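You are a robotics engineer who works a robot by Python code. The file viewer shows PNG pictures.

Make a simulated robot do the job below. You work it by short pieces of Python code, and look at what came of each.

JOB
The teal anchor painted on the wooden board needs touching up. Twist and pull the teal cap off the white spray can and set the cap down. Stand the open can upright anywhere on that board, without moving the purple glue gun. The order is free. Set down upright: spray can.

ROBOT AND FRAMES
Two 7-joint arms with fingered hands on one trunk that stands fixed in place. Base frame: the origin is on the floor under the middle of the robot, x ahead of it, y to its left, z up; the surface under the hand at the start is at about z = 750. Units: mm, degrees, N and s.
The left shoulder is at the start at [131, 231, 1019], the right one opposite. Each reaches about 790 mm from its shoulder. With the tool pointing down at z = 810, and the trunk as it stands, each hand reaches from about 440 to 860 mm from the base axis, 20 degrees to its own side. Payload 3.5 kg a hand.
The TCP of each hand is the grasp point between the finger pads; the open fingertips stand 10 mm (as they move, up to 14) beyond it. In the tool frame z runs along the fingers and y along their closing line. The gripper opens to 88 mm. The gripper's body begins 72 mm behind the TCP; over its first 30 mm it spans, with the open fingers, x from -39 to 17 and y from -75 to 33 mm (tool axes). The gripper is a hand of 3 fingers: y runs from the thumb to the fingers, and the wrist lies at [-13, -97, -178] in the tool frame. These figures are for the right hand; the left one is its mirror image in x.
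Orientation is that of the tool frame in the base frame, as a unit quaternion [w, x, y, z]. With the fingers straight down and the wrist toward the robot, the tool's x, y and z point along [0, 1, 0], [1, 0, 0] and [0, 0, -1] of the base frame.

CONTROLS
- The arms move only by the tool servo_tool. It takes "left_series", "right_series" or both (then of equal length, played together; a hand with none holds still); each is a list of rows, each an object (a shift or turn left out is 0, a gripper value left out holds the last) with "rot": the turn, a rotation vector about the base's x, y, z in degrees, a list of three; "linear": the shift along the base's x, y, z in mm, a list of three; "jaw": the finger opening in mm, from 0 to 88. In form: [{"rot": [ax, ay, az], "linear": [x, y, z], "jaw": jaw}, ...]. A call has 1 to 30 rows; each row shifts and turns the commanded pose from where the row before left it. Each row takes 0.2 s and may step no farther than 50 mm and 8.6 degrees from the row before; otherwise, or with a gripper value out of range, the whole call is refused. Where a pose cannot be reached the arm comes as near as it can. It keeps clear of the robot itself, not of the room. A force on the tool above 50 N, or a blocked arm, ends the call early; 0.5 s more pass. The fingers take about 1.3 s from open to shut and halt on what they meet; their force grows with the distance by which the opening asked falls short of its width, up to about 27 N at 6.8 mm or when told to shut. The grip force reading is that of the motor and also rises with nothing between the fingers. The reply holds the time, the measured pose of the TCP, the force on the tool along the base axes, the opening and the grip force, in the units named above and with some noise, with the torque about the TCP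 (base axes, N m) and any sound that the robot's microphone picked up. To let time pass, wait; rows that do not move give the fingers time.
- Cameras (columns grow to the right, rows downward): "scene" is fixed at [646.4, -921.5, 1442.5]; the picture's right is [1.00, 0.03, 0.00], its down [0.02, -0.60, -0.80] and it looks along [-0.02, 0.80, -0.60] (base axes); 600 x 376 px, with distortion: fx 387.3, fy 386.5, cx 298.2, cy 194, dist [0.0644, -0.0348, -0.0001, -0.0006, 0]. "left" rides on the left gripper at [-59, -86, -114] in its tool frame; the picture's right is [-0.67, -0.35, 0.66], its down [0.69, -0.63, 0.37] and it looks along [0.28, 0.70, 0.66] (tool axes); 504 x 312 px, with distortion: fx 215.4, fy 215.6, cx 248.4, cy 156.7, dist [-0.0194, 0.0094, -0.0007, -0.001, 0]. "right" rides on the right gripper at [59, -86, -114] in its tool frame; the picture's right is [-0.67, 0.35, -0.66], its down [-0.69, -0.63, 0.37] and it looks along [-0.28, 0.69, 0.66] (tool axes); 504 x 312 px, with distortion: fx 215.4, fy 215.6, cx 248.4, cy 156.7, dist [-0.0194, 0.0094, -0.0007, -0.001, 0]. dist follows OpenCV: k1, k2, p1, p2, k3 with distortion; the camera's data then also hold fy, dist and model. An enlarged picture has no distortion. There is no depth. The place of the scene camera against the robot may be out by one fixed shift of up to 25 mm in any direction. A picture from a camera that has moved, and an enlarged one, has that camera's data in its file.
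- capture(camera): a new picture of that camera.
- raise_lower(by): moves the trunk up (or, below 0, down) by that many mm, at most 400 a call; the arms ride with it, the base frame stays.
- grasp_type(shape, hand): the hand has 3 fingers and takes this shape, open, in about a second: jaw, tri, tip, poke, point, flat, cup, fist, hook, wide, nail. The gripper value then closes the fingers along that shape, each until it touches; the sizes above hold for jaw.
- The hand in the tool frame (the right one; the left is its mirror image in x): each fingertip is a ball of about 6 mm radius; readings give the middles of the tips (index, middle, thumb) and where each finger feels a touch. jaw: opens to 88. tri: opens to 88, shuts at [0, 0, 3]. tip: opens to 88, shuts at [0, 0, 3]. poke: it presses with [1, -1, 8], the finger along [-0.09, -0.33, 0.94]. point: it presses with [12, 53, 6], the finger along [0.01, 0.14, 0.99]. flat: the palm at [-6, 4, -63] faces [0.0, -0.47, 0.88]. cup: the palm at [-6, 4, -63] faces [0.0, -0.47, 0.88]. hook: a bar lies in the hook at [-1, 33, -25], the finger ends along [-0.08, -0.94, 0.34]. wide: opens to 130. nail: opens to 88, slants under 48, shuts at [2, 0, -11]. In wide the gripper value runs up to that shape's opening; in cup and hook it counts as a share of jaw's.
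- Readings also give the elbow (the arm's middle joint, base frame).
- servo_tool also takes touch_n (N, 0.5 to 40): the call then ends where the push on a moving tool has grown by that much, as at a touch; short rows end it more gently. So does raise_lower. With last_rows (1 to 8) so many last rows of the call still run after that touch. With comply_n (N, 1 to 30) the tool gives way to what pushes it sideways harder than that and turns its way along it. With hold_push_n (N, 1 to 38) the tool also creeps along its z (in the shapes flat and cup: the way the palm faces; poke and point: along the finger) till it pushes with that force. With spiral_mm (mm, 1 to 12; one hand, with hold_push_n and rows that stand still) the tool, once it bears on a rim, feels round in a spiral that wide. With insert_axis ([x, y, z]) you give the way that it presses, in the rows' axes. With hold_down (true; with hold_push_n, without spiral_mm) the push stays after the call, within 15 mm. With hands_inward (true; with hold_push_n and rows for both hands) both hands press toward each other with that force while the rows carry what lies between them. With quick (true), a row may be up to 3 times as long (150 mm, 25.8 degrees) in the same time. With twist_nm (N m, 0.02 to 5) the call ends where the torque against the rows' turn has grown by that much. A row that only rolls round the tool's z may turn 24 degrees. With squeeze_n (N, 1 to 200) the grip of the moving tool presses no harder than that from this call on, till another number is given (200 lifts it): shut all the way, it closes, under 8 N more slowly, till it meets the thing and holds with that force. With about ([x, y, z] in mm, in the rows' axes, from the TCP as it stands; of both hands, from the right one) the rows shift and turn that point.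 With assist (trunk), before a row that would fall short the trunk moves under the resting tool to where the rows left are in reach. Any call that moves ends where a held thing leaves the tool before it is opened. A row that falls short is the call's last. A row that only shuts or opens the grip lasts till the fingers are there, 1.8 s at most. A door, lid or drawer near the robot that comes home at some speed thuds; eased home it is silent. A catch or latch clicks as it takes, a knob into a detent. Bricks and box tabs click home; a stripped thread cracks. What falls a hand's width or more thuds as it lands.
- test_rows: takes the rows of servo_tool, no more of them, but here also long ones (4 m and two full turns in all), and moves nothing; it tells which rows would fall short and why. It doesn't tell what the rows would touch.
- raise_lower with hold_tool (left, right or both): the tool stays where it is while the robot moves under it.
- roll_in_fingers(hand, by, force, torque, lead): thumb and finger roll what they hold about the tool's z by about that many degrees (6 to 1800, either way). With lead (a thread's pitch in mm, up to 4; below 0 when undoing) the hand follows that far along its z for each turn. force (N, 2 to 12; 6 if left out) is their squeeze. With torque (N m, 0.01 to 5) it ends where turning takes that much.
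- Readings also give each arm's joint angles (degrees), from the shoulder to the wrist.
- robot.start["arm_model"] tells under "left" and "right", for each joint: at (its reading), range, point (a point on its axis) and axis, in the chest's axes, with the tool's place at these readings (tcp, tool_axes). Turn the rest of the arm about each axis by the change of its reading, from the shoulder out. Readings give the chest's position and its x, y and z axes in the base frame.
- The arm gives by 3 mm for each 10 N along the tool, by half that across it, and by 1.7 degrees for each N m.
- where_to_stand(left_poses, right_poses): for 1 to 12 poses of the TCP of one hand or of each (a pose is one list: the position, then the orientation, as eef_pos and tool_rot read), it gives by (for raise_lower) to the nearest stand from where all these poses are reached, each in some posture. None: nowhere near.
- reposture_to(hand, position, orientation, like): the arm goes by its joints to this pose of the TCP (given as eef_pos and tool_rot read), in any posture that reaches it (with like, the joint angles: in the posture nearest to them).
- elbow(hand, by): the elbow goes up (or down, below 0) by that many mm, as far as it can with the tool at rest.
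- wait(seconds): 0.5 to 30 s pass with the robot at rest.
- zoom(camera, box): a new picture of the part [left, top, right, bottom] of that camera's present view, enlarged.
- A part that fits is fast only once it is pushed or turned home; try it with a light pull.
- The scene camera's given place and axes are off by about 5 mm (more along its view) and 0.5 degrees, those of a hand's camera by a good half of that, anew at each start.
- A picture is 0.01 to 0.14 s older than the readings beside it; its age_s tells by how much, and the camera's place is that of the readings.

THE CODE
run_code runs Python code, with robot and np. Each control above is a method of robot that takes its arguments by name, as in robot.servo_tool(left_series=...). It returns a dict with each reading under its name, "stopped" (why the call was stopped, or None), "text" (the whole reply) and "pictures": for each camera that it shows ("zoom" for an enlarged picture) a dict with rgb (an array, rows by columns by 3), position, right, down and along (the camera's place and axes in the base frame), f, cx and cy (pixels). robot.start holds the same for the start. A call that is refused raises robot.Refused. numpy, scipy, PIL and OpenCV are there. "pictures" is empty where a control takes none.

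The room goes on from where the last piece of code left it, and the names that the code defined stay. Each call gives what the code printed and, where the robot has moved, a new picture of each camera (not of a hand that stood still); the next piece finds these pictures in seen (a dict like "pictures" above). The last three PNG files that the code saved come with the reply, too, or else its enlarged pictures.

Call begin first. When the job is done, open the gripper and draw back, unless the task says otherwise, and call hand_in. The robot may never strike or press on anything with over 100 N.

Request:
begin()

```text
The code runs in /workdir/runs/start0.
time_s: 0.0
left_eef_pos: [544.5, 191.2, 1118.8]
left_tool_rot: [0.0, 0.707, 0.708, 0.0]
left_wrist_force: [0.0, -0.3, 0.0]
left_wrist_torque: [-0.01, -0.02, 0.0]
left_gripper_width: 87.9
left_finger_force: 0.1
left_shape: jaw
left_fingertips: [[-5.3, 48.6, 1.0], [9.2, 50.7, 3.2], [0.0, -49.8, 0.7]]
left_joint angles: [122.4, 71.7, -52.0, 100.3, 132.6, -129.3, 102.1]
left_elbow: [335.6, 418.2, 1140.7]
right_eef_pos: [514.4, -236.1, 1129.9]
right_tool_rot: [0.0, 0.708, 0.707, -0.001]
right_wrist_force: [-0.4, 0.4, -0.3]
right_wrist_torque: [0.02, 0.01, -0.04]
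right_gripper_width: 87.6
right_finger_force: 0.0
right_shape: jaw
right_fingertips: [[5.3, 48.6, 1.6], [-9.5, 50.2, 2.8], [-0.4, -49.6, 1.1]]
right_joint angles: [133.2, 84.4, -65.3, 105.0, -125.3, 119.7, -168.6]
right_elbow: [277.1, -453.5, 1162.9]
trunk travel left (down, up): [-100.0, 355.0]
chest position: [73.0, -0.4, 1008.8]
chest axes: [[0.9448, -0.0001, -0.3278], [0.0002, 1.0, 0.0002], [0.3278, -0.0002, 0.9448]]
at 0 s; pictures: scene, right, left
```

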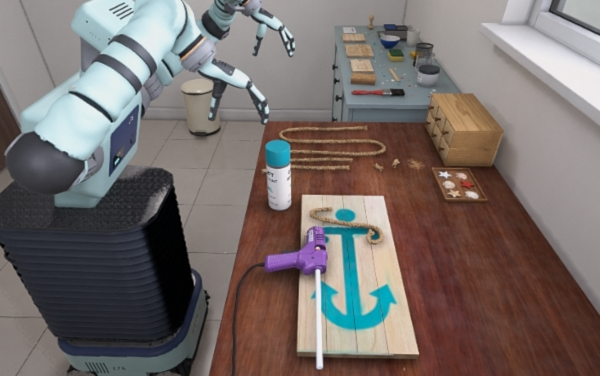

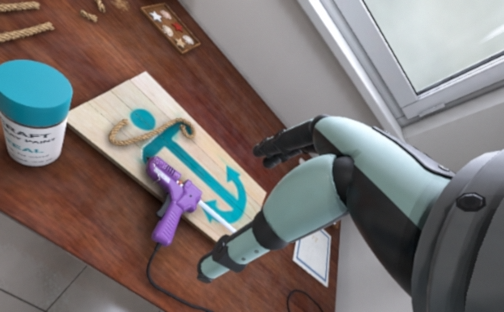

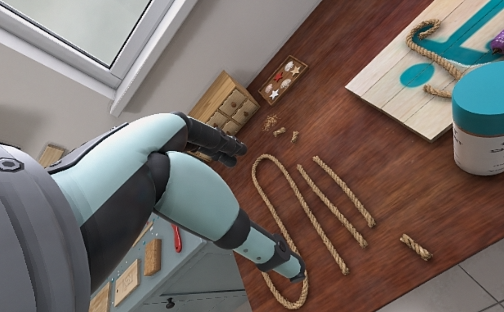

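```python
import json
print(robot.start.keys())
print(robot.start['arm_model'])
for k,p in robot.start['pictures'].items():
    print(k,{a:b for a,b in p.items() if a!='rgb'})
z1=robot.zoom(camera='scene',box=[230,120,350,220])
z2=robot.zoom(camera='scene',box=[240,170,450,376])
z3=robot.zoom(camera='right',box=[0,40,150,180])
for z in (z1,z2,z3):
    print({a:b for a,b in z['pictures']['zoom'].items() if a!='rgb'}, z['pictures']['zoom']['rgb'].shape)
```

```text
dict_keys(['stopped', 'text', 'time_s', 'left_eef_pos', 'left_tool_rot', 'left_wrist_force', 'left_wrist_torque', 'left_gripper_width', 'left_finger_force', 'left_shape', 'left_fingertips', 'left_joint angles', 'left_elbow', 'right_eef_pos', 'right_tool_rot', 'right_wrist_force', 'right_wrist_torque', 'right_gripper_width', 'right_finger_force', 'right_shape', 'right_fingertips', 'right_joint angles', 'right_elbow', 'trunk travel left (down, up)', 'chest position', 'chest axes', 'pictures', 'arm_model'])
{'left': {'at': [122.37, 71.7, -52.0, 100.33, 132.56, -129.27, 102.13], 'range': [[-66.0, 170.0], [-23.0, 147.0], [-147.0, 147.0], [2.0, 144.0], [-164.0, 164.0], [-164.0, 164.0], [-172.0, 172.0]], 'point': [[35.3, 173.2, 0.1], [52.0, 231.6, 29.4], [96.0, 293.5, 78.1], [204.9, 418.2, 211.8], [230.7, 360.5, 284.0], [253.7, 204.3, 397.3], [299.5, 204.2, 366.8]], 'axis': [[0.0013, -0.9554, -0.2954], [-0.539, -0.2494, 0.8045], [-0.488, -0.6861, -0.5396], [0.8474, -0.2242, -0.4813], [-0.1183, 0.8039, -0.5828], [-0.8856, 0.1821, -0.4273], [-0.8323, 0.0002, 0.5544]], 'slides': [False, False, False, False, False, False, False], 'tcp': [404.0, 191.5, 261.6], 'tool_axes': [[0.0002, 1.0, -0.0001], [0.9436, -0.0002, 0.331], [0.331, -0.0002, -0.9436]]}, 'right': {'at': [133.23, 84.42, -65.35, 104.96, -125.3, 119.66, -168.64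], 'range': [[-66.0, 170.0], [-23.0, 147.0], [-147.0, 147.0], [2.0, 144.0], [-164.0, 164.0], [-164.0, 164.0], [-172.0, 172.0]], 'point': [[35.2, -172.8, 0.1], [49.6, -230.3, 32.3], [74.9, -302.8, 79.9], [143.1, -454.7, 212.3], [175.1, -401.1, 285.1], [221.5, -249.0, 396.9], [267.3, -249.0, 366.4]], 'axis': [[-0.0014, -0.9553, 0.2957], [0.688, -0.2155, -0.693], [0.2796, -0.8025, 0.5272], [-0.9046, -0.0363, 0.4246], [0.2385, 0.7826, 0.575], [0.3224, 0.8488, -0.4191], [0.8322, -0.0006, -0.5546]], 'slides': [False, False, False, False, False, False, False], 'tcp': [371.8, -236.4, 261.1], 'tool_axes': [[0.0009, 1.0, 0.0003], [0.9437, -0.0009, 0.3308], [0.3308, 0.0, -0.9437]]}}
scene {'position': array([ 646.4, -921.5, 1442.5]), 'right': array([0.9996, 0.0291, 0.    ]), 'down': array([ 0.0175, -0.5985, -0.8009]), 'along': array([-0.0233,  0.8006, -0.5988]), 'f': 387.3, 'cx': 298.2, 'cy': 194.0, 'fy': 386.5, 'dist': array([ 0.0644, -0.0348, -0.0001, -0.0006,  0.    ]), 'model': 'radial', 'age_s': 0.029}
right {'position': array([ 431.2, -179.4, 1244.4]), 'right': array([ 0.3473, -0.6699,  0.6562]), 'down': array([-0.6293, -0.6853, -0.3666]), 'along': array([ 0.6953, -0.2856, -0.6596]), 'f': 215.4, 'cx': 248.4, 'cy': 156.7, 'fy': 215.6, 'dist': array([-0.0194,  0.0094, -0.0007, -0.001 ,  0.    ]), 'model': 'radial', 'age_s': 0.027}
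left {'position': array([ 459.4,  131.9, 1233.5]), 'right': array([-0.349 , -0.669 , -0.6561]), 'down': array([-0.6294,  0.6861, -0.3649]), 'along': array([ 0.6944,  0.2856, -0.6605]), 'f': 215.4, 'cx': 248.4, 'cy': 156.7, 'fy': 215.6, 'dist': array([-0.0194,  0.0094, -0.0007, -0.001 ,  0.    ]), 'model': 'radial', 'age_s': 0.039}
{'position': array([ 646.4, -921.5, 1442.5]), 'right': array([0.9996, 0.0291, 0.    ]), 'down': array([ 0.0175, -0.5985, -0.8009]), 'along': array([-0.0233,  0.8006, -0.5988]), 'f': 1459.5, 'cx': 330.5, 'cy': 278.5, 'age_s': 0.029} (377, 600, 3)
{'position': array([ 646.4, -921.5, 1442.5]), 'right': array([0.9996, 0.0291, 0.    ]), 'down': array([ 0.0175, -0.5985, -0.8009]), 'along': array([-0.0233,  0.8006, -0.5988]), 'f': 714.6, 'cx': 214.6, 'cy': 44.3, 'age_s': 0.029} (377, 600, 3)
{'position': array([ 431.2, -179.4, 1244.4]), 'right': array([ 0.3473, -0.6699,  0.6562]), 'down': array([-0.6293, -0.6853, -0.3666]), 'along': array([ 0.6953, -0.2856, -0.6596]), 'f': 477.6, 'cx': 576.5, 'cy': 260.1, 'age_s': 0.027} (313, 504, 3)
at 0 s; pictures: 002_zoom.png, 003_zoom.png, 004_zoom.png
```

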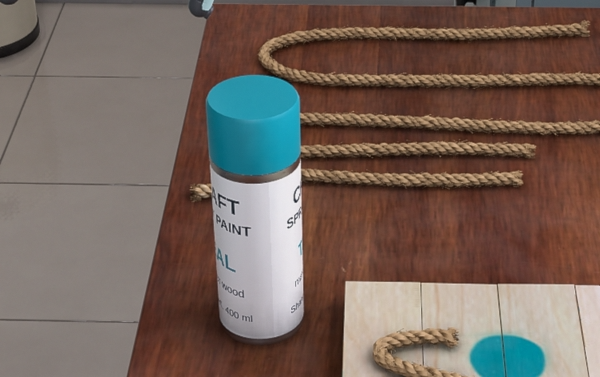

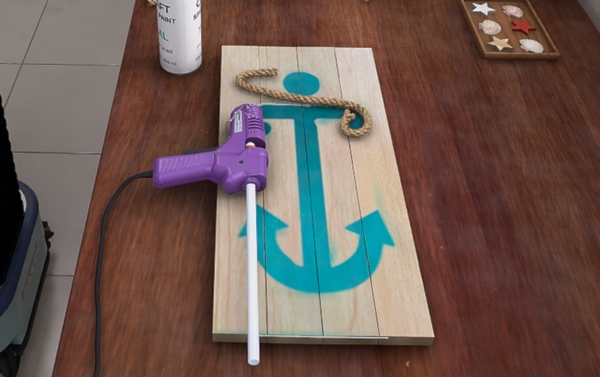

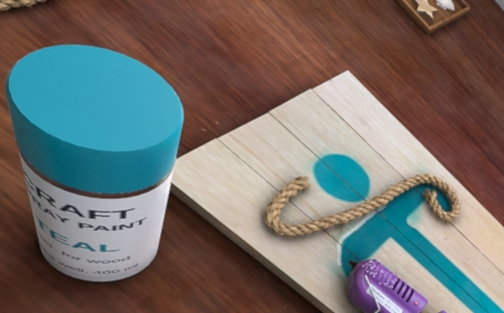

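```python
import cv2
from scipy.spatial.transform import Rotation as Rot
from PIL import Image
np.set_printoptions(precision=1,suppress=True)
def ray(p,u,v):
    K=np.array([[p['f'],0,p['cx']],[0,p.get('fy',p['f']),p['cy']],[0,0,1.]])
    d=np.array(p.get('dist',np.zeros(5)),float)
    x,y=cv2.undistortPoints(np.array([[[u,v]]],float),K,d)[0,0]
    r=x*np.array(p['right'])+y*np.array(p['down'])+np.array(p['along'])
    return np.array(p['position'],float),r/np.linalg.norm(r)
def onz(p,u,v,z):
    o,r=ray(p,u,v); return o+r*(z-o[2])/r[2]
def tri(*obs):
    A=np.zeros((3,3));b=np.zeros(3);rs=[]
    for p,u,v in obs:
        o,r=ray(p,u,v);M=np.eye(3)-np.outer(r,r);A+=M;b+=M@o;rs.append((o,M))
    X=np.linalg.solve(A,b)
    return X,[round(float(np.linalg.norm(M@(X-o))),1) for o,M in rs]
def proj(p,X):
    X=np.atleast_2d(np.array(X,float))-p['position']
    C=np.stack([X@p['right'],X@p['down'],X@p['along']],1)
    K=np.array([[p['f'],0,p['cx']],[0,p.get('fy',p['f']),p['cy']],[0,0,1.]])
    d=np.array(p.get('dist',np.zeros(5)),float)
    return cv2.projectPoints(C,np.zeros(3),np.zeros(3),K,d)[0][:,0]
def Z(cam,box):
    return robot.zoom(camera=cam,box=box)['pictures']['zoom']
zs1=z1['pictures']['zoom'];zs2=z2['pictures']['zoom'];zr=z3['pictures']['zoom']
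zl=Z('left',[330,0,504,190])
zr2=Z('right',[50,60,290,260])
S0=robot.start['pictures']
print('cap top',tri((zs1,253,98),(zr,96,96)))
print('board far-left corner',tri((zs1,346,282),(zr,171,169)))
print('board far-right',tri((zs2,371,47),(zr,348,70),(S0['left'],345,86)))
print('anchor dot',tri((zs1,507,358),(zr,342,179),(S0['left'],417,75)))
```

```text
cap top (array([570.9, -21.2, 932.6]), [7.1, 7.1])
board far-left corner (array([639.2, -11.9, 766.1]), [9.1, 9.1])
board far-right (array([874.2,  -4.7, 764.8]), [8.6, 6.7, 2.0])
anchor dot (array([756.4, -97.9, 762.1]), [6.6, 5.3, 1.4])
at 0 s; pictures: 005_zoom.png, 006_zoom.png
```

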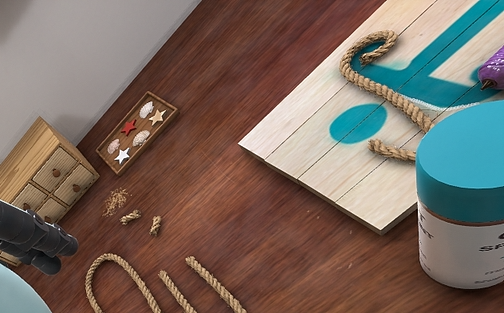

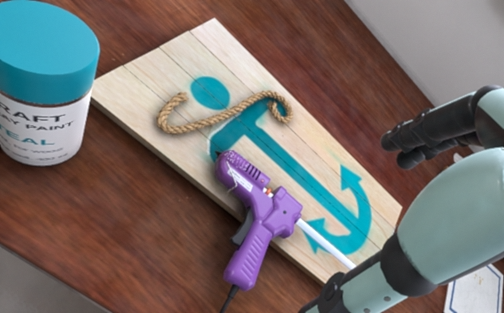

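```python
A=tri((zr,171,169),(zl,382,230));print('farleft',A)
B=tri((zr,348,70),(zl,238,143));print('farright',B)
C=tri((zr,342,179),(zl,358,124));print('dot',C)
D=tri((zr,302,183),(zl,372,144));print('rope end',D)
for X,(p,u,v) in ((A[0],(zs1,346,282)),(B[0],(zs2,371,47)),(C[0],(zs1,507,358)),(D[0],(zs1,455,337))):
    o,r=ray(p,u,v); e=(X-o)-r*((X-o)@r); print(e, r*100)
# mask for teal cap
def teal(p):
    hsv=cv2.cvtColor(np.ascontiguousarray(p['rgb']),cv2.COLOR_RGB2HSV)
    return ((hsv[...,0]>80)&(hsv[...,0]<105)&(hsv[...,1]>120)).astype(np.uint8)
for nm,p in (('zr',zr),('zl',zl),('zs1',zs1)):
    n,l,st,ce=cv2.connectedComponentsWithStats(teal(p)); print(nm,st[st[:,4]>500])
```

```text
farleft (array([642.2,  -5.3, 761.5]), [7.5, 7.5])
farright (array([877.7,  -2.2, 766.4]), [2.8, 2.8])
dot (array([758. , -96.2, 764.7]), [2.3, 2.3])
rope end (array([719. , -77.7, 771. ]), [1.2, 1.2])
[10.2  3.7  4.7] [ -1.3  79.9 -60.1]
[8.9 4.1 8.3] [ 19.1  78.6 -58.8]
[6.7 4.1 6. ] [  9.8  76.5 -63.7]
[5.2 5.5 7.3] [  6.2  77.6 -62.8]
zr [[     0      0    504    313 129848]
 [     7     45    176    149  20491]
 [   314    154     56     48   1955]
 [   342    184    162    129   5412]]
zl [[     0      0    504    313 141913]
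 [   351      0    153    108   5499]
 [   416    100     88    122   8731]
 [   330    104     57     40   1609]]
zs1 [[     0      0    600    377 215359]
 [   207     75     94    101   8206]
 [   470    335     75     42   2630]]
at 0 s; pictures: none, as the robot has not moved
```

```python
from scipy.optimize import least_squares
from scipy.spatial import ConvexHull
def bigcont(p,seed):
    m=teal(p); n,l,st,ce=cv2.connectedComponentsWithStats(m)
    mm=(l==l[seed[1],seed[0]]).astype(np.uint8)
    c=max(cv2.findContours(mm,cv2.RETR_EXTERNAL,cv2.CHAIN_APPROX_NONE)[0],key=len)[:,0].astype(float)
    H,W=m.shape
    return c[(c[:,0]>2)&(c[:,0]<W-3)&(c[:,1]>2)&(c[:,1]<H-3)]
def cylhull(p,x,y,z0,z1,r):
    t=np.linspace(0,2*np.pi,90,endpoint=False)
    P=np.vstack([np.c_[x+r*np.cos(t),y+r*np.sin(t),np.full(90,z)] for z in (z0,z1)])
    q=proj(p,P); return ConvexHull(q).equations
SH=np.array([8,4,7.])
def sc(p,sh=None):
    q=dict(p); q['position']=np.array(p['position'])+(SH if sh is None else sh); return q
views=[(zr,bigcont(zr,(96,96))),(zl,bigcont(zl,(470,150))),(sc(zs1),bigcont(zs1,(253,98)))]
def res(a,vs):
    out=[]
    for p,c in vs:
        E=cylhull(p,*a); d=(c@E[:,:2].T+E[:,2]).max(1)+0.5
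        out.append(d*np.linalg.norm(np.array([a[0],a[1],a[3]])-p['position'])/p['f'])
    return np.concatenate(out)
for vs in (views,views[:2],[views[0],views[2]]):
    f=least_squares(res,[572,-18,890,935,33],args=(vs,),loss='soft_l1');print(f.x,np.std(f.fun))
print(onz(sc(zs1),262,343,750), onz(zr,100,281,750))
for nm,uv in dict(nl=(212,333),nr=(434,336),fl=(222,46),fr=(371,47)).items(): print(nm,onz(sc(zs2),*uv,765))
for nm,uv in dict(tip=(247,106),handle=(155,172),back=(245,192),stick=(253,362),rope1=(275,73),rope2=(237,80),rope3=(365,115),rope4=(355,134)).items(): print(nm,onz(sc(zs2),*uv,775))
```

```text
[573.8 -24.3 896.4 942.5  32.3] 2.773679560198383
[571.7 -26.  900.4 947.3  31.6] 2.4623467921154676
[575.  -23.2 895.4 940.3  32.9] 1.0059077652955142
[577.8 -65.1 750. ] [550.6 -48.3 750. ]
nl [ 639.7 -502.9  765. ]
nr [ 869.4 -499.6  765. ]
fl [639.7  -6.5 765. ]
fr [876.8  -2.2 765. ]
tip [ 678.2 -159.9  775. ]
handle [ 560.3 -289.1  775. ]
back [ 674.6 -319.1  775. ]
stick [ 681.4 -538.8  775. ]
rope1 [720.6 -84.7 775. ]
rope2 [ 663.8 -102.8  775. ]
rope3 [ 842.2 -173.9  775. ]
rope4 [ 823.5 -212.3  775. ]
at 0 s; pictures: none, as the robot has not moved
```

```python
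ST=dict(robot.start)
def upd(r):
    global ST
    ST.update({k:v for k,v in r.items() if k!='pictures'}); return r
def q2R(q): return Rot.from_quat([q[1],q[2],q[3],q[0]])
def R2q(R):
    q=R.as_quat(); return [float(q[3]),float(q[0]),float(q[1]),float(q[2])]
def pose(h): return np.array(ST[h+'_eef_pos'],float),q2R(ST[h+'_tool_rot'])
def Lside(head,tilt=0):
    a=np.radians(head);t=np.radians(tilt)
    z=np.array([np.cos(a)*np.cos(t),np.sin(a)*np.cos(t),-np.sin(t)]);y=np.array([-np.sin(a),np.cos(a),0]);x=np.cross(y,z)
    return Rot.from_matrix(np.c_[x,y,z])
def Down(yaw):
    return Rot.from_euler('z',yaw,degrees=True)*Rot.from_matrix(np.c_[[0,1,0],[1,0,0],[0,0,-1]])
def rows(p0,R0,p1,R1,step=30,ang=7,jaw=None):
    d=np.array(p1,float)-p0; rv=(R1*R0.inv()).as_rotvec(degrees=True)
    n=int(max(1,np.ceil(np.linalg.norm(d)/step),np.ceil(np.linalg.norm(rv)/ang)))
    out=[]
    for i in range(n):
        r={'linear':[float(v) for v in d/n],'rot':[float(v) for v in rv/n]}
        if jaw is not None:r['jaw']=jaw
        out.append(r)
    return out
def show(h=None):
    for hh in ([h] if h else ['left','right']):
        p,R=pose(hh)
        print(hh,p,'z',np.round(R.as_matrix()[:,2],3).tolist(),'y',np.round(R.as_matrix()[:,1],3).tolist(),'F',ST[hh+'_wrist_force'],'T',ST[hh+'_wrist_torque'],'w',ST[hh+'_gripper_width'],'ff',ST[hh+'_finger_force'],'elb',ST[hh+'_elbow'],'J',ST[hh+'_joint angles'])
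def go(h,p1,R1=None,step=30,ang=7,jaw=None,**kw):
    p0,R0=pose(h); R1=R0 if R1 is None else R1
    rs=rows(p0,R0,p1,R1,step,ang,jaw)
    for i in range(0,len(rs),30):
        r=upd(robot.servo_tool(**{h+'_series':rs[i:i+30]},**kw))
        if r['stopped']: print('STOP',r['stopped']);break
    show(h); return r
def P(p,R): return [float(v) for v in p]+R2q(R)
for head in (-30,-45,-60,-75):
    R=Lside(head); zz=R.as_matrix()[:,2]
    ps=[P(np.array([574,-24,840])-zz*100,R),P([574,-24,840],R),P([790,-60,855],R),P([790,-60,900],R)]
    print(head,robot.where_to_stand(left_poses=ps)['text'])
    p0,R0=pose('left')
    pre=np.array([574,-24,840])-zz*120
    rs=rows(p0,R0,pre+[0,0,150],R,100,20)+rows(pre+[0,0,150],R,pre,R,100)+rows(pre,R,[574,-24,840],R,100)+rows(np.array([574,-24,840.]),R,[790,-60,860],R,100)
    print(len(rs),robot.test_rows(left_series=rs)['text'])
print(robot.where_to_stand(right_poses=[P([574,-24,920],Down(y)) for y in (0,30,60)])['text'])
```

```text
-30 by: -100.0
13 left hand would fall short: row 4, 5, 6, 7, 8, 9, 10, 13 (row 4: joint 4, 7 at its end (1 is at the shoulder); short by 26.0 mm and 13.0 degrees; another posture of the arm reaches the last pose; with assist the robot looks for a place from which the rows are in reach)
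left fingertips at the last pose, as now bent (base frame): [[815.0, -19.0, 868.0], [816.0, -18.0, 854.0], [765.0, -104.0, 863.0]]
-45 by: 0.0
12 left hand would fall short: row 4, 5, 6, 7, 8, 9 (row 4: joint 4 at its end (1 is at the shoulder); short by 31.0 mm and 16.0 degrees; another posture of the arm reaches the last pose; with assist the robot looks for a place from which the rows are in reach)
left fingertips at the last pose, as now bent (base frame): [[825.0, -27.0, 868.0], [826.0, -27.0, 854.0], [754.0, -96.0, 863.0]]
-60 by: 0.0
12 left hand would fall short: row 5, 6 (row 5: joint 4 at its end (1 is at the shoulder); short by 32.0 mm and 18.0 degrees; another posture of the arm reaches the last pose; with assist the robot looks for a place from which the rows are in reach)
left fingertips at the last pose, as now bent (base frame): [[832.0, -37.0, 868.0], [834.0, -38.0, 854.0], [746.0, -86.0, 863.0]]
-75 by: -100.0
12 every row is in reach
left fingertips at the last pose, as now bent (base frame): [[837.0, -49.0, 868.0], [838.0, -50.0, 854.0], [741.0, -74.0, 863.0]]
by: 0.0
at 0 s; pictures: scene
```

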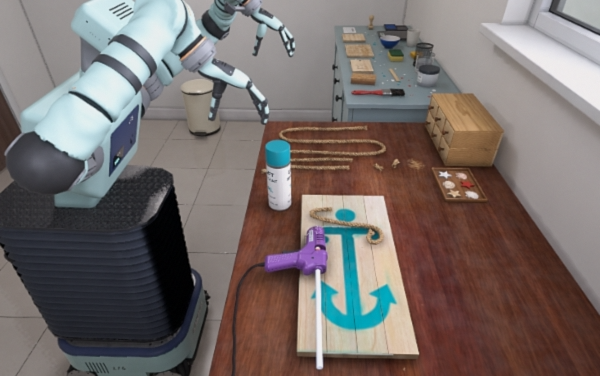

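```python
CAN=np.array([574,-24.])
RL=Lside(-75); zz=RL.as_matrix()[:,2]
pre=np.r_[CAN,840]-zz*130
r=go('left',pre+[0,0,140],RL,step=25,ang=6)
print(r['text'])
```

```text
left [537.4 101.9 982.4] z [0.262, -0.965, 0.002] y [0.965, 0.262, -0.0] F [-0.1, 1.0, -0.2] T [-0.01, 0.04, 0.01] w 87.9 ff 0.0 elb [254.9, 457.5, 835.7] J [40.2, 54.4, -11.8, 135.8, 41.8, -44.6, 136.7]
time_s: 4.5
left_eef_pos: [537.4, 101.9, 982.4]
left_tool_rot: [0.562, 0.429, 0.561, -0.43]
left_wrist_force: [-0.1, 1.0, -0.2]
left_wrist_torque: [-0.01, 0.04, 0.01]
left_gripper_width: 87.9
left_finger_force: 0.0
left_shape: jaw
left_fingertips: [[-5.3, 48.6, 1.0], [9.2, 50.7, 3.2], [0.0, -49.8, 0.7]]
left_joint angles: [40.2, 54.4, -11.8, 135.8, 41.8, -44.6, 136.7]
left_elbow: [254.9, 457.5, 835.7]
right_eef_pos: [514.4, -236.2, 1130.1]
right_tool_rot: [0.0, 0.708, 0.707, -0.001]
right_wrist_force: [0.3, 0.0, -0.5]
right_wrist_torque: [0.01, 0.03, -0.03]
right_gripper_width: 87.7
right_finger_force: 0.1
right_shape: jaw
right_fingertips: [[5.3, 48.6, 1.6], [-9.5, 50.2, 2.8], [-0.4, -49.6, 1.1]]
right_joint angles: [134.1, 84.3, -65.5, 104.5, -125.5, 120.4, -169.3]
right_elbow: [277.1, -454.6, 1159.4]
left joints allow a turn about the tool's z of: [360.0, -110.0]
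trunk travel left (down, up): [-100.0, 355.0]
chest position: [73.0, 0.2, 1005.3]
chest axes: [[0.9433, 0.0, -0.3319], [0.0, 1.0, 0.0], [0.3319, 0.0, 0.9433]]
at 4 s; pictures: scene, left
```

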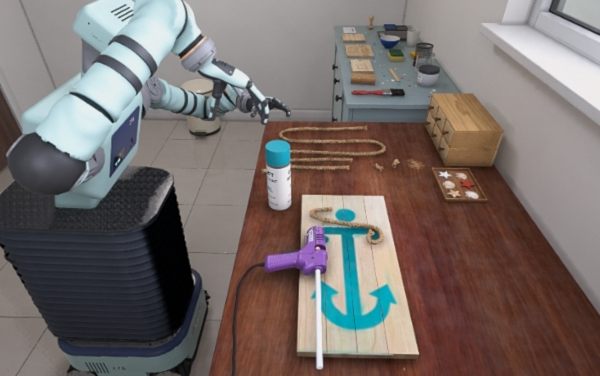

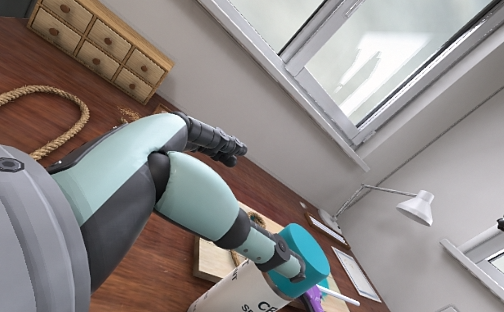

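```python
s=sc(seen['scene'])
for uv in ((266,123),(240,250),(212,375),(430,123)): print(onz(s,*uv,750))
r=upd(robot.elbow(hand='left',by=120)); show('left'); print(r['stopped'])
r=go('left',pre+[0,0,60],RL,step=20)
```

```text
[485.2 487.2 750. ]
[ 487.5 -222.6  750. ]
[ 485.1 -543.4  750. ]
[1134.7  502.6  750. ]
left [537.3 101.5 982.4] z [0.262, -0.965, 0.002] y [0.965, 0.262, -0.0] F [-0.1, 0.7, 0.2] T [-0.01, -0.01, 0.03] w 87.9 ff 0.0 elb [261.5, 499.6, 929.7] J [49.9, 73.9, -30.2, 136.0, 14.4, -35.7, 172.1]
None
left [540.9 101.8 900.2] z [0.261, -0.965, 0.001] y [0.965, 0.261, 0.001] F [0.3, -0.2, -0.4] T [0.01, 0.02, 0.04] w 87.9 ff 0.0 elb [222.8, 468.1, 827.0] J [33.7, 56.7, -24.2, 130.1, 12.6, -27.6, 148.3]
at 7 s; pictures: scene, left
```

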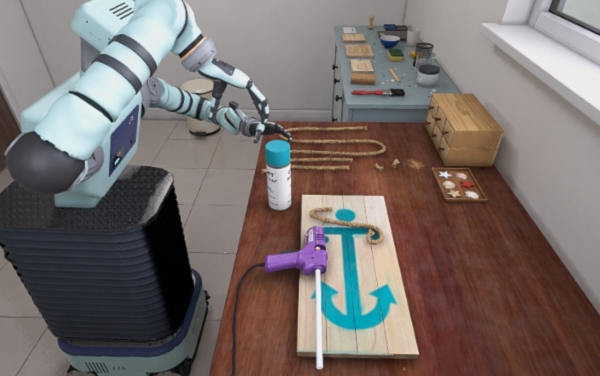

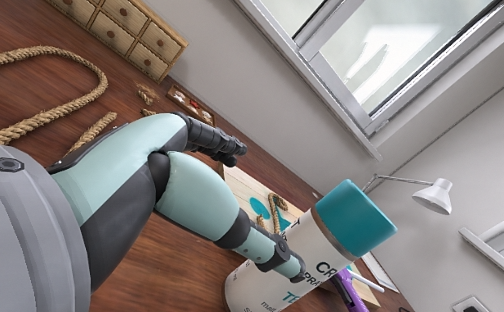

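```python
zl2=Z('left',[220,160,420,312])
def autoseed(p):
    n,l,st,ce=cv2.connectedComponentsWithStats(teal(p)); i=1+np.argmax(st[1:,4]); ys,xs=np.nonzero(l==i); k=np.argmin((xs-ce[i][0])**2+(ys-ce[i][1])**2); return xs[k],ys[k]
v2=(zl2,bigcont(zl2,autoseed(zl2)))
for vs in ([v2],[v2,views[0]],[v2,views[2]],views+[v2]):
    f=least_squares(res,[572,-18,890,935,33],args=(vs,),loss='soft_l1');print(f.x,np.std(f.fun))
r=go('left',pre+[0,0,0],RL,step=15)
zl3=Z('left',[220,100,440,312])
v3=(zl3,bigcont(zl3,autoseed(zl3)))
for vs in ([v2,v3],[v2,v3,views[0]],[v2,v3,views[2]],views+[v2,v3]):
    f=least_squares(res,[572,-18,890,935,33],args=(vs,),loss='soft_l1');print(f.x,np.std(f.fun))
```

```text
[428.1 189.1 956.7 956.7   0. ] 4.936138821609183e-06
[572.3 -26.2 902.1 945.4  32.6] 2.1416235686104184
[573.6 -33.4 900.4 944.   32.9] 1.2770314568266234
[571.9 -26.4 901.1 944.6  32.3] 2.774364692257824
left [541.8 100.6 839.3] z [0.252, -0.968, -0.002] y [0.968, 0.252, 0.0] F [-0.1, 0.2, -0.1] T [0.01, -0.03, -0.02] w 87.9 ff 0.0 elb [198.2, 453.7, 796.5] J [27.7, 50.4, -25.7, 123.6, 4.8, -17.9, 141.5]
[561.5 -15.8 904.5 944.8  29.4] 3.3995432262847296
[571.5 -26.9 903.3 946.5  32.2] 3.631823674896107
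[573.9 -33.4 900.7 944.8  32.2] 3.633995081488543
[571.3 -26.7 901.8 945.2  32. ] 3.662235068918065
at 8 s; pictures: scene, left, 022_zoom.png, 024_zoom.png
```

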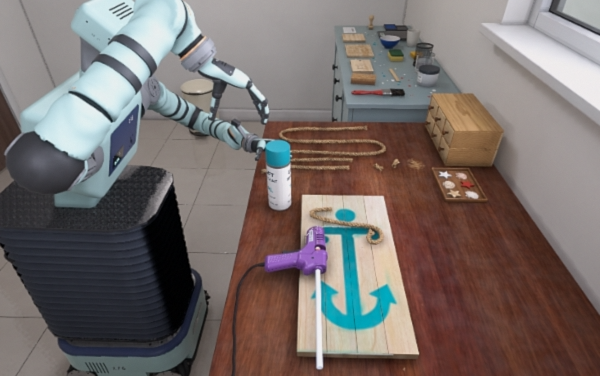

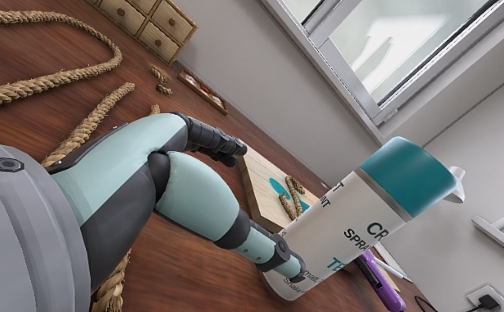

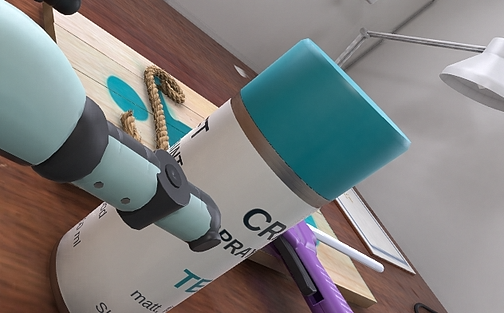

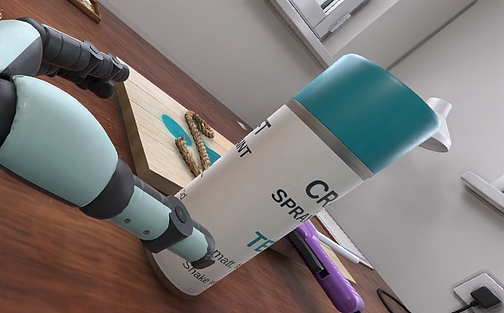

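```python
CAN=np.array([572,-27.])
p0,R0=pose('right')
for y0,y1 in ((0,45),(45,0),(60,15),(15,60),(30,-15),(90,45)):
    a=np.r_[CAN,1020];b=np.r_[CAN,918];c=np.r_[CAN,1010]
    rs=rows(p0,R0,a,Down(y0),60,15)+rows(a,Down(y0),b,Down(y0),50)+rows(b,Down(y0),b,Down(y1),50,15)+rows(b,Down(y1),c,Down(y1),50,15)
    print(y0,y1,len(rs),robot.test_rows(right_series=rs)['text'].split('\n')[0])
```

```text
0 45 14 right hand would fall short: row 14 (row 14: joint 7 at its end (1 is at the shoulder); short by 16.0 mm and 0.0 degrees; another posture of the arm reaches the last pose; with assist the robot looks for a place from which the rows are in reach)
45 0 14 right hand would fall short: row 5 (row 5: joint 7 at its end (1 is at the shoulder); short by 19.0 mm and 4.0 degrees; another posture of the arm reaches the last pose; with assist the robot looks for a place from which the rows are in reach)
60 15 13 right hand would fall short: row 3, 4, 5, 6, 7, 8, 9 (row 3: joint 7 at its end (1 is at the shoulder); short by 14.0 mm and 4.0 degrees; another posture of the arm reaches the last pose; with assist the robot looks for a place from which the rows are in reach)
15 60 13 right hand would fall short: row 11, 12, 13 (row 11: joint 7 at its end (1 is at the shoulder); short by 0.0 mm and 9.0 degrees; another posture of the arm reaches the last pose; with assist the robot looks for a place from which the rows are in reach)
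30 -15 13 every row is in reach
90 45 15 right hand would fall short: row 2, 3, 4, 5, 6, 7, 8, 9, 10, 11, 12, 13, 15 (row 2: joint 7 at its end (1 is at the shoulder); short by 7.0 mm and 3.0 degrees; another posture of the arm reaches the last pose; with assist the robot looks for a place from which the rows are in reach)
at 8 s; pictures: scene
```

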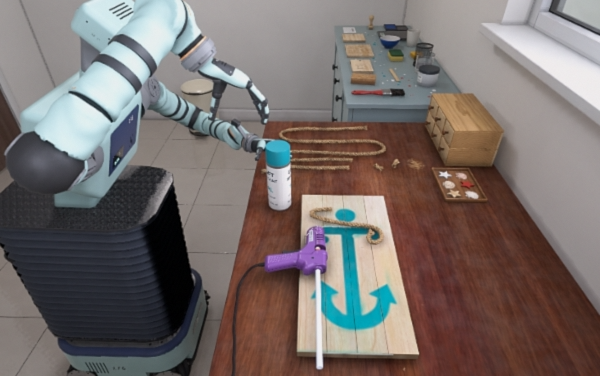

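```python
r=go('right',np.r_[CAN,1020],Down(-15),step=25,ang=5)
print(r['text'])
```

```text
right [ 570.5  -28.6 1021.4] z [-0.002, 0.003, -1.0] y [0.966, -0.258, -0.003] F [-0.1, 0.1, 0.5] T [-0.01, 0.02, 0.01] w 87.7 ff 0.0 elb [396.6, -291.4, 1155.2] J [131.4, 46.0, -75.0, 94.8, -142.3, 121.8, -132.1]
time_s: 11.5
left_eef_pos: [540.8, 102.5, 841.0]
left_tool_rot: [0.559, 0.433, 0.56, -0.432]
left_wrist_force: [-0.8, 0.4, 0.4]
left_wrist_torque: [0.0, -0.02, 0.04]
left_gripper_width: 87.9
left_finger_force: 0.1
left_shape: jaw
left_fingertips: [[-5.3, 48.6, 1.0], [9.2, 50.7, 3.2], [0.0, -49.8, 0.7]]
left_joint angles: [28.0, 51.0, -25.4, 124.6, 5.5, -18.8, 141.9]
left_elbow: [203.6, 453.4, 795.2]
right_eef_pos: [570.5, -28.6, 1021.4]
right_tool_rot: [-0.002, 0.793, 0.609, 0.0]
right_wrist_force: [-0.1, 0.1, 0.5]
right_wrist_torque: [-0.01, 0.02, 0.01]
right_gripper_width: 87.7
right_finger_force: 0.0
right_shape: jaw
right_fingertips: [[5.3, 48.6, 1.6], [-9.5, 50.2, 2.8], [-0.4, -49.6, 1.1]]
right_joint angles: [131.4, 46.0, -75.0, 94.8, -142.3, 121.8, -132.1]
right_elbow: [396.6, -291.4, 1155.2]
right joints allow a turn about the tool's z of: [90.0, -50.0]
trunk travel left (down, up): [-100.0, 355.0]
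chest position: [74.1, 0.8, 1004.4]
chest axes: [[0.9428, -0.0002, -0.3334], [0.0, 1.0, -0.0007], [0.3334, 0.0007, 0.9428]]
at 11 s; pictures: scene, right
```

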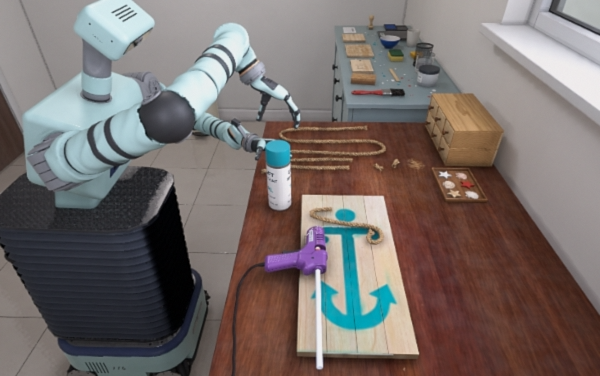

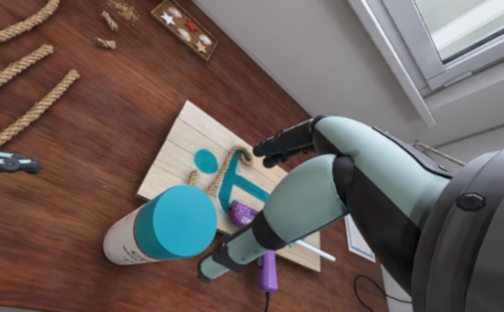

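```python
zr3=Z('right',[90,165,240,280])
v4=(zr3,bigcont(zr3,autoseed(zr3)))
for vs in ([v4,views[0]],[v4,v2],[v4,v2,views[0]],[v4,views[2]],[v4,v2]+views):
    f=least_squares(res,[572,-18,890,935,33],args=(vs,),loss='soft_l1');print(f.x,np.std(f.fun))
def res2(a,vs): return res([a[0],a[1],a[2],a[3],33],vs)
for vs in ([v4],[v2],[views[0]]):
    f=least_squares(res2,[572,-18,890,935],args=(vs,),loss='soft_l1');print(f.x,np.std(f.fun))
```

```text
[570.  -28.  906.7 949.7  32.1] 1.2415732091709712
[570.  -29.2 901.5 944.5  33. ] 0.8017380138528662
[570.2 -28.1 902.  947.2  32.4] 1.9105501200031452
[571.5 -30.5 899.6 940.8  33.9] 1.460945017843641
[570.4 -28.1 901.3 945.2  32.6] 2.5963128068398316
[569.9 -29.3 901.2 944.7] 0.28897191400567307
[570.9 -30.2 901.2 944.3] 1.148064147488883
[575.3 -23.1 895.4 940.6] 0.40778450595659244
at 11 s; pictures: 035_zoom.png
```

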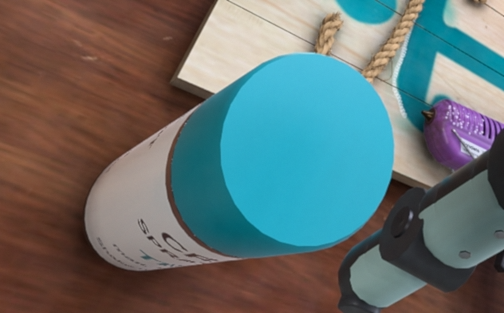

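```python
CAN=np.array([570.3,-29.5])
G=np.r_[CAN,850]
r=go('left',G-zz*60,RL,step=15)
r=go('left',G+zz*5,RL,step=6,touch_n=3)
print(r['text'])
zl4=Z('left',[160,60,460,312])
```

```text
left [554.8  27.1 846.9] z [0.263, -0.965, -0.001] y [0.965, 0.263, 0.001] F [0.2, -0.3, -0.1] T [0.0, 0.0, -0.01] w 87.9 ff 0.1 elb [239.4, 392.7, 767.3] J [36.6, 38.4, -32.5, 120.7, 4.0, -29.7, 141.1]
left [571.5 -34.3 851.6] z [0.263, -0.965, -0.001] y [0.965, 0.263, 0.001] F [0.1, 0.1, 0.1] T [0.01, -0.01, 0.0] w 87.9 ff 0.0 elb [271.7, 336.5, 752.1] J [43.4, 28.2, -36.4, 114.3, 1.7, -35.0, 141.0]
time_s: 16.0
left_eef_pos: [571.5, -34.3, 851.6]
left_tool_rot: [0.562, 0.43, 0.562, -0.429]
left_wrist_force: [0.1, 0.1, 0.1]
left_wrist_torque: [0.01, -0.01, 0.0]
left_gripper_width: 87.9
left_finger_force: 0.0
left_shape: jaw
left_fingertips: [[-5.3, 48.6, 1.0], [9.2, 50.7, 3.2], [0.0, -49.8, 0.7]]
left_joint angles: [43.4, 28.2, -36.4, 114.3, 1.7, -35.0, 141.0]
left_elbow: [271.7, 336.5, 752.1]
right_eef_pos: [571.0, -29.0, 1021.0]
right_tool_rot: [-0.002, 0.793, 0.609, 0.0]
right_wrist_force: [-0.7, 0.8, -0.9]
right_wrist_torque: [0.01, 0.01, 0.03]
right_gripper_width: 87.7
right_finger_force: 0.2
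right_shape: jaw
right_fingertips: [[5.3, 48.6, 1.6], [-9.5, 50.2, 2.8], [-0.4, -49.6, 1.1]]
right_joint angles: [130.5, 45.9, -75.0, 95.0, -142.5, 121.4, -131.7]
right_elbow: [391.8, -289.3, 1154.3]
left joints allow a turn about the tool's z of: [310.0, -70.0]
trunk travel left (down, up): [-100.0, 355.0]
chest position: [72.8, -0.3, 1009.0]
chest axes: [[0.9446, -0.0001, -0.3281], [0.0, 1.0, -0.0003], [0.3281, 0.0003, 0.9446]]
at 16 s; pictures: scene, left, 038_zoom.png
```

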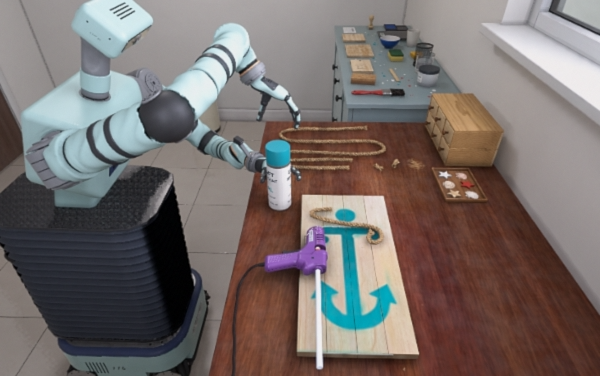

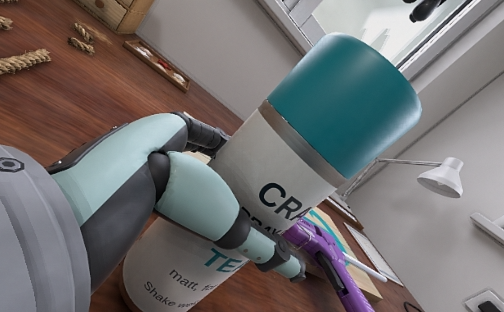

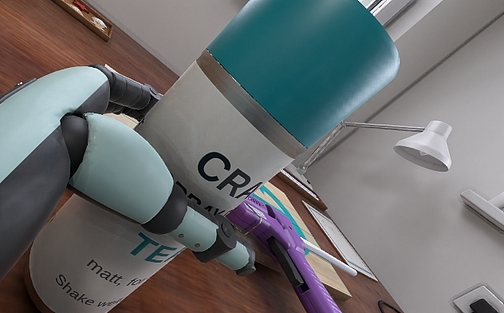

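```python
r=upd(robot.elbow(hand='left',by=70)); show('left'); print(r['stopped'])
for j in (78,72,68,65):
    r=upd(robot.servo_tool(left_series=[{'jaw':j},{},{}])); show('left')
    print([l for l in r['text'].split('\n') if 'left' in l and ('touch' in l or 'fingertips' in l)])
```

```text
left [571.6 -34.4 852. ] z [0.257, -0.966, 0.003] y [0.966, 0.257, -0.001] F [0.0, 0.3, 0.2] T [0.0, 0.01, -0.01] w 87.9 ff 0.0 elb [312.9, 374.3, 808.3] J [53.8, 39.7, -50.5, 114.7, -12.9, -39.6, 172.0]
None
left [571.5 -34.6 851.7] z [0.255, -0.967, 0.003] y [0.967, 0.255, -0.003] F [-0.2, -0.2, 0.1] T [0.01, 0.01, -0.01] w 77.0 ff 0.1 elb [312.9, 374.3, 808.3] J [53.9, 39.7, -50.5, 114.7, -12.7, -39.6, 171.8]
['left_fingertips: [[-4.7, 43.9, 3.1], [9.7, 44.7, 2.8], [0.3, -45.5, 1.3]]']
left [571.5 -34.7 851.7] z [0.255, -0.967, 0.003] y [0.967, 0.255, -0.003] F [0.3, 0.6, -0.3] T [-0.01, 0.0, 0.0] w 72.8 ff 0.0 elb [312.9, 374.3, 808.3] J [53.9, 39.7, -50.5, 114.7, -12.7, -39.6, 171.8]
['left_fingertips: [[-5.9, 42.0, 3.1], [9.3, 42.3, 2.8], [0.1, -42.8, 3.3]]']
left [571.6 -34.6 851.5] z [0.255, -0.967, 0.003] y [0.967, 0.255, -0.003] F [0.5, 1.1, -0.4] T [0.0, 0.0, -0.02] w 65.1 ff 0.0 elb [312.9, 374.3, 808.3] J [53.9, 39.7, -50.5, 114.6, -12.7, -39.6, 171.8]
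['left_fingertips: [[-4.5, 40.4, 3.2], [8.5, 38.4, 3.0], [0.2, -41.0, 1.9]]']
left [571.4 -34.7 851.7] z [0.255, -0.967, 0.003] y [0.967, 0.255, -0.003] F [0.6, 0.9, -0.2] T [-0.01, 0.0, 0.0] w 62.7 ff 0.1 elb [312.9, 374.3, 808.3] J [53.9, 39.7, -50.5, 114.7, -12.7, -39.6, 171.8]
['left_fingertips: [[-4.7, 39.0, 2.8], [8.5, 38.4, 3.0], [-0.4, -39.3, 2.2]]']
at 21 s; pictures: scene, left
```

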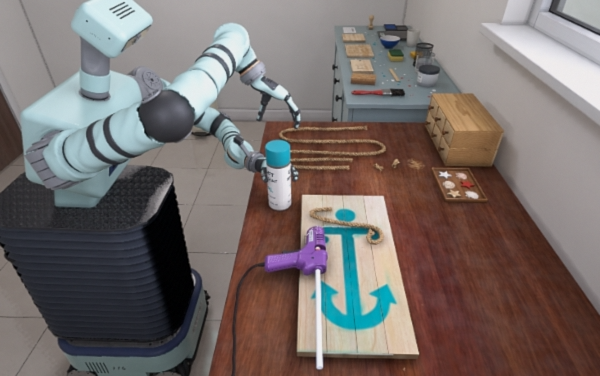

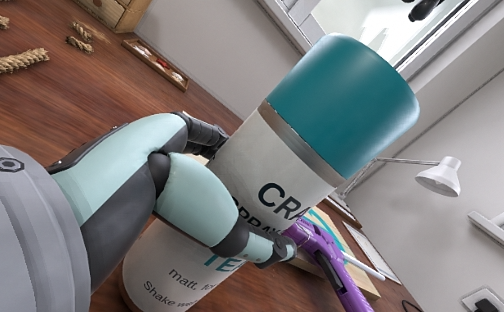

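```python
for j in (60,50):
    r=upd(robot.servo_tool(left_series=[{'jaw':j},{},{},{}])); show('left')
    print([l for l in r['text'].split('\n') if 'left' in l and ('touch' in l or 'fingertips' in l)])
print(r['text'])
```

```text
left [570.5 -34.5 852.6] z [0.255, -0.967, 0.003] y [0.967, 0.255, -0.003] F [-1.2, -0.7, 1.2] T [-0.04, 0.06, 0.02] w 63.5 ff 6.1 elb [312.9, 374.3, 808.3] J [53.9, 39.7, -50.5, 114.7, -12.7, -39.6, 171.8]
['left_fingertips: [[-5.2, 35.3, 2.2], [8.4, 36.3, 3.7], [-0.4, -37.3, 2.9]]', 'left_touch: [-, -, [0.3, -33.3, -17.8]]']
left [572.  -35.1 851.4] z [0.255, -0.967, 0.003] y [0.967, 0.255, -0.003] F [1.1, -1.3, 0.4] T [0.01, -0.02, -0.02] w 52.9 ff 13.7 elb [312.9, 374.3, 808.3] J [53.9, 39.6, -50.5, 114.6, -12.7, -39.7, 171.8]
['left_fingertips: [[-5.2, 32.6, 3.0], [8.7, 33.7, 3.3], [0.6, -34.0, 2.0]]', 'left_touch: [[-5.5, 31.5, -2.2], [9.2, 28.7, 2.3], [0.6, -32.2, -7.3]]']
time_s: 23.8
left_eef_pos: [572.0, -35.1, 851.4]
left_tool_rot: [0.56, 0.43, 0.56, -0.433]
left_wrist_force: [1.1, -1.3, 0.4]
left_mean force: [-0.63, -0.82, 0.42]
left_wrist_torque: [0.01, -0.02, -0.02]
left_gripper_width: 52.9
left_finger_force: 13.7
left_shape: jaw
left_fingertips: [[-5.2, 32.6, 3.0], [8.7, 33.7, 3.3], [0.6, -34.0, 2.0]]
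left_touch: [[-5.5, 31.5, -2.2], [9.2, 28.7, 2.3], [0.6, -32.2, -7.3]]
left_joint angles: [53.9, 39.6, -50.5, 114.6, -12.7, -39.7, 171.8]
left_elbow: [312.9, 374.3, 808.3]
right_eef_pos: [571.6, -28.8, 1022.4]
right_tool_rot: [-0.002, 0.793, 0.609, 0.0]
right_wrist_force: [0.2, 0.1, 0.0]
right_mean force: [-0.18, 0.02, -0.06]
right_wrist_torque: [0.02, -0.03, -0.04]
right_gripper_width: 87.7
right_finger_force: 0.1
right_shape: jaw
right_fingertips: [[5.3, 48.6, 1.6], [-9.5, 50.2, 2.8], [-0.4, -49.6, 1.1]]
right_joint angles: [130.4, 45.8, -75.0, 94.9, -142.5, 121.3, -131.6]
right_elbow: [395.9, -289.9, 1157.6]
left joints allow a turn about the tool's z of: [20.0, -70.0]
trunk travel left (down, up): [-100.0, 355.0]
chest position: [73.3, -0.3, 1008.7]
chest axes: [[0.945, -0.0001, -0.3272], [0.0, 1.0, -0.0002], [0.3272, 0.0002, 0.945]]
at 24 s; pictures: scene, left
```

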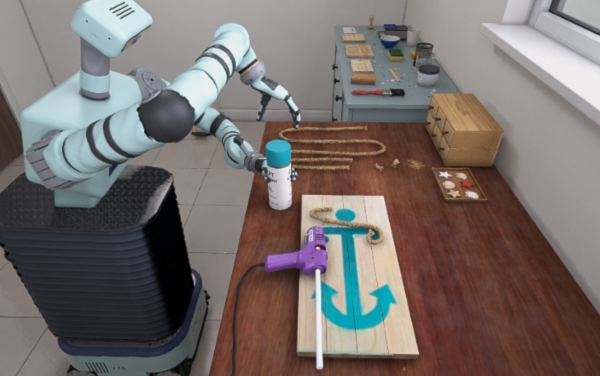

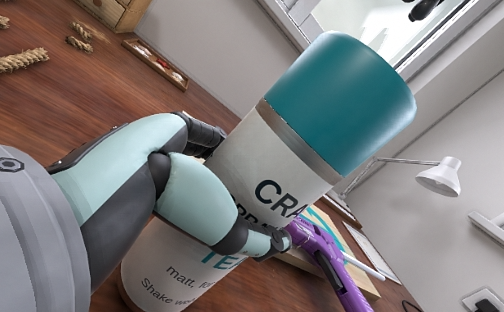

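```python
def tt(r,h): print([l for l in r['text'].split('\n') if l.startswith(h) and ('touch' in l or 'fingertips' in l or 'mean' in l)], [l for l in r['text'].split('\n') if 'sound' in l or 'heard' in l])
for j in (42,30):
    r=upd(robot.servo_tool(left_series=[{'jaw':j},{},{},{}])); show('left'); tt(r,'left')
zr4=Z('right',[90,165,240,280])
v5=(zr4,bigcont(zr4,autoseed(zr4)))
f=least_squares(res2,[572,-18,890,935],args=([v5],),loss='soft_l1');print(f.x,np.std(f.fun))
zs3=Z('scene',[230,120,350,220])
v6=(sc(zs3),bigcont(zs3,(253,98)))
for v in (views[2],v6):
    f=least_squares(res2,[572,-18,890,935],args=([v],),loss='soft_l1');print(f.x,np.std(f.fun))
```

```text
left [571.9 -35.3 851.5] z [0.255, -0.967, 0.003] y [0.967, 0.255, -0.003] F [0.0, -1.3, -0.1] T [-0.01, -0.03, 0.01] w 51.4 ff 26.9 elb [313.0, 373.5, 811.7] J [53.9, 39.6, -50.6, 114.6, -12.7, -39.7, 171.8]
['left_mean force: [0.53, -1.37, 0.61]', 'left_fingertips: [[-5.0, 32.7, 2.7], [8.7, 32.2, 2.4], [0.0, -32.8, 1.5]]', 'left_touch: [[-4.0, 31.3, -1.1], [8.9, 29.5, 2.4], [-0.1, -31.8, -7.1]]'] []
left [571.8 -35.3 851.5] z [0.256, -0.967, -0.0] y [0.967, 0.256, -0.002] F [-0.4, -1.9, 1.4] T [-0.04, 0.0, 0.02] w 51.4 ff 27.5 elb [313.0, 373.8, 807.7] J [53.9, 39.6, -50.6, 114.6, -12.7, -39.6, 171.8]
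['left_mean force: [0.31, -1.12, 1.21]', 'left_fingertips: [[-5.0, 32.7, 2.7], [8.7, 32.2, 2.4], [0.0, -32.8, 1.5]]', 'left_touch: [[-4.6, 31.0, -1.1], [8.8, 29.5, 1.4], [-0.2, -32.5, -6.8]]'] []
[569.6 -25.9 901.  945.1] 0.27079469313004884
[572.1  -4.9 883.  927.8] 0.4560941479879756
[573.5  -6.4 885.  929.4] 0.4451830570545433
at 26 s; pictures: scene, 051_zoom.png, 052_zoom.png
```

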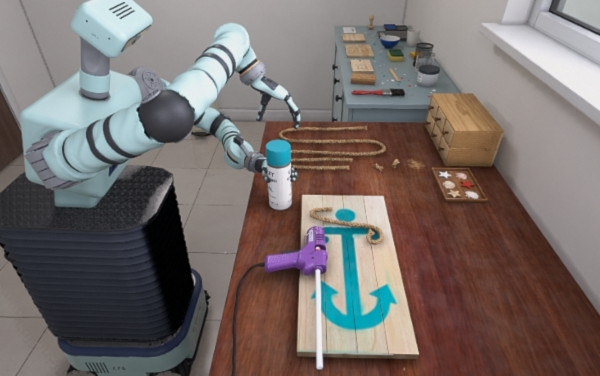

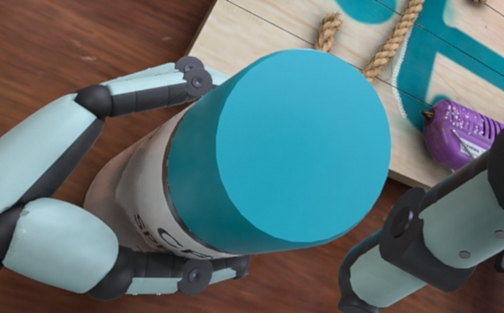

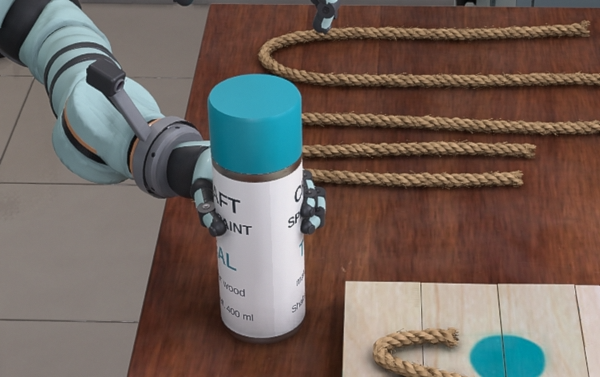

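```python
CAP=np.array([569.8,-26.0])
r=go('right',np.r_[CAP,968],Down(-15),step=15)
r=go('right',np.r_[CAP,926],Down(-15),step=6,touch_n=3); tt(r,'right'); show('left')
zs4=Z('scene',[220,90,350,220])
zr5=Z('right',[100,110,360,312])
```

```text
right [568.6 -23.9 967.6] z [0.007, 0.0, -1.0] y [0.966, -0.258, 0.007] F [-0.1, 1.5, -0.8] T [0.0, -0.04, -0.03] w 87.7 ff 0.0 elb [401.8, -289.1, 1131.6] J [125.6, 44.9, -77.2, 100.2, -145.1, 117.6, -123.6]
right [570.1 -26.6 927.1] z [-0.002, -0.001, -1.0] y [0.966, -0.258, -0.001] F [-1.0, -0.2, 0.3] T [0.0, 0.02, 0.0] w 87.7 ff 0.1 elb [413.5, -294.7, 1109.4] J [121.2, 44.8, -78.7, 103.1, -147.3, 114.8, -119.1]
['right_fingertips: [[5.3, 48.6, 1.6], [-9.5, 50.2, 2.8], [-0.4, -49.6, 1.1]]'] []
left [571.8 -34.8 851.3] z [0.256, -0.967, -0.0] y [0.967, 0.256, -0.002] F [0.1, 0.1, 0.5] T [0.01, 0.03, 0.0] w 49.1 ff 26.6 elb [315.1, 375.1, 809.5] J [54.1, 39.8, -50.6, 114.8, -12.5, -39.9, 172.0]
at 30 s; pictures: scene, right, 056_zoom.png, 057_zoom.png
```

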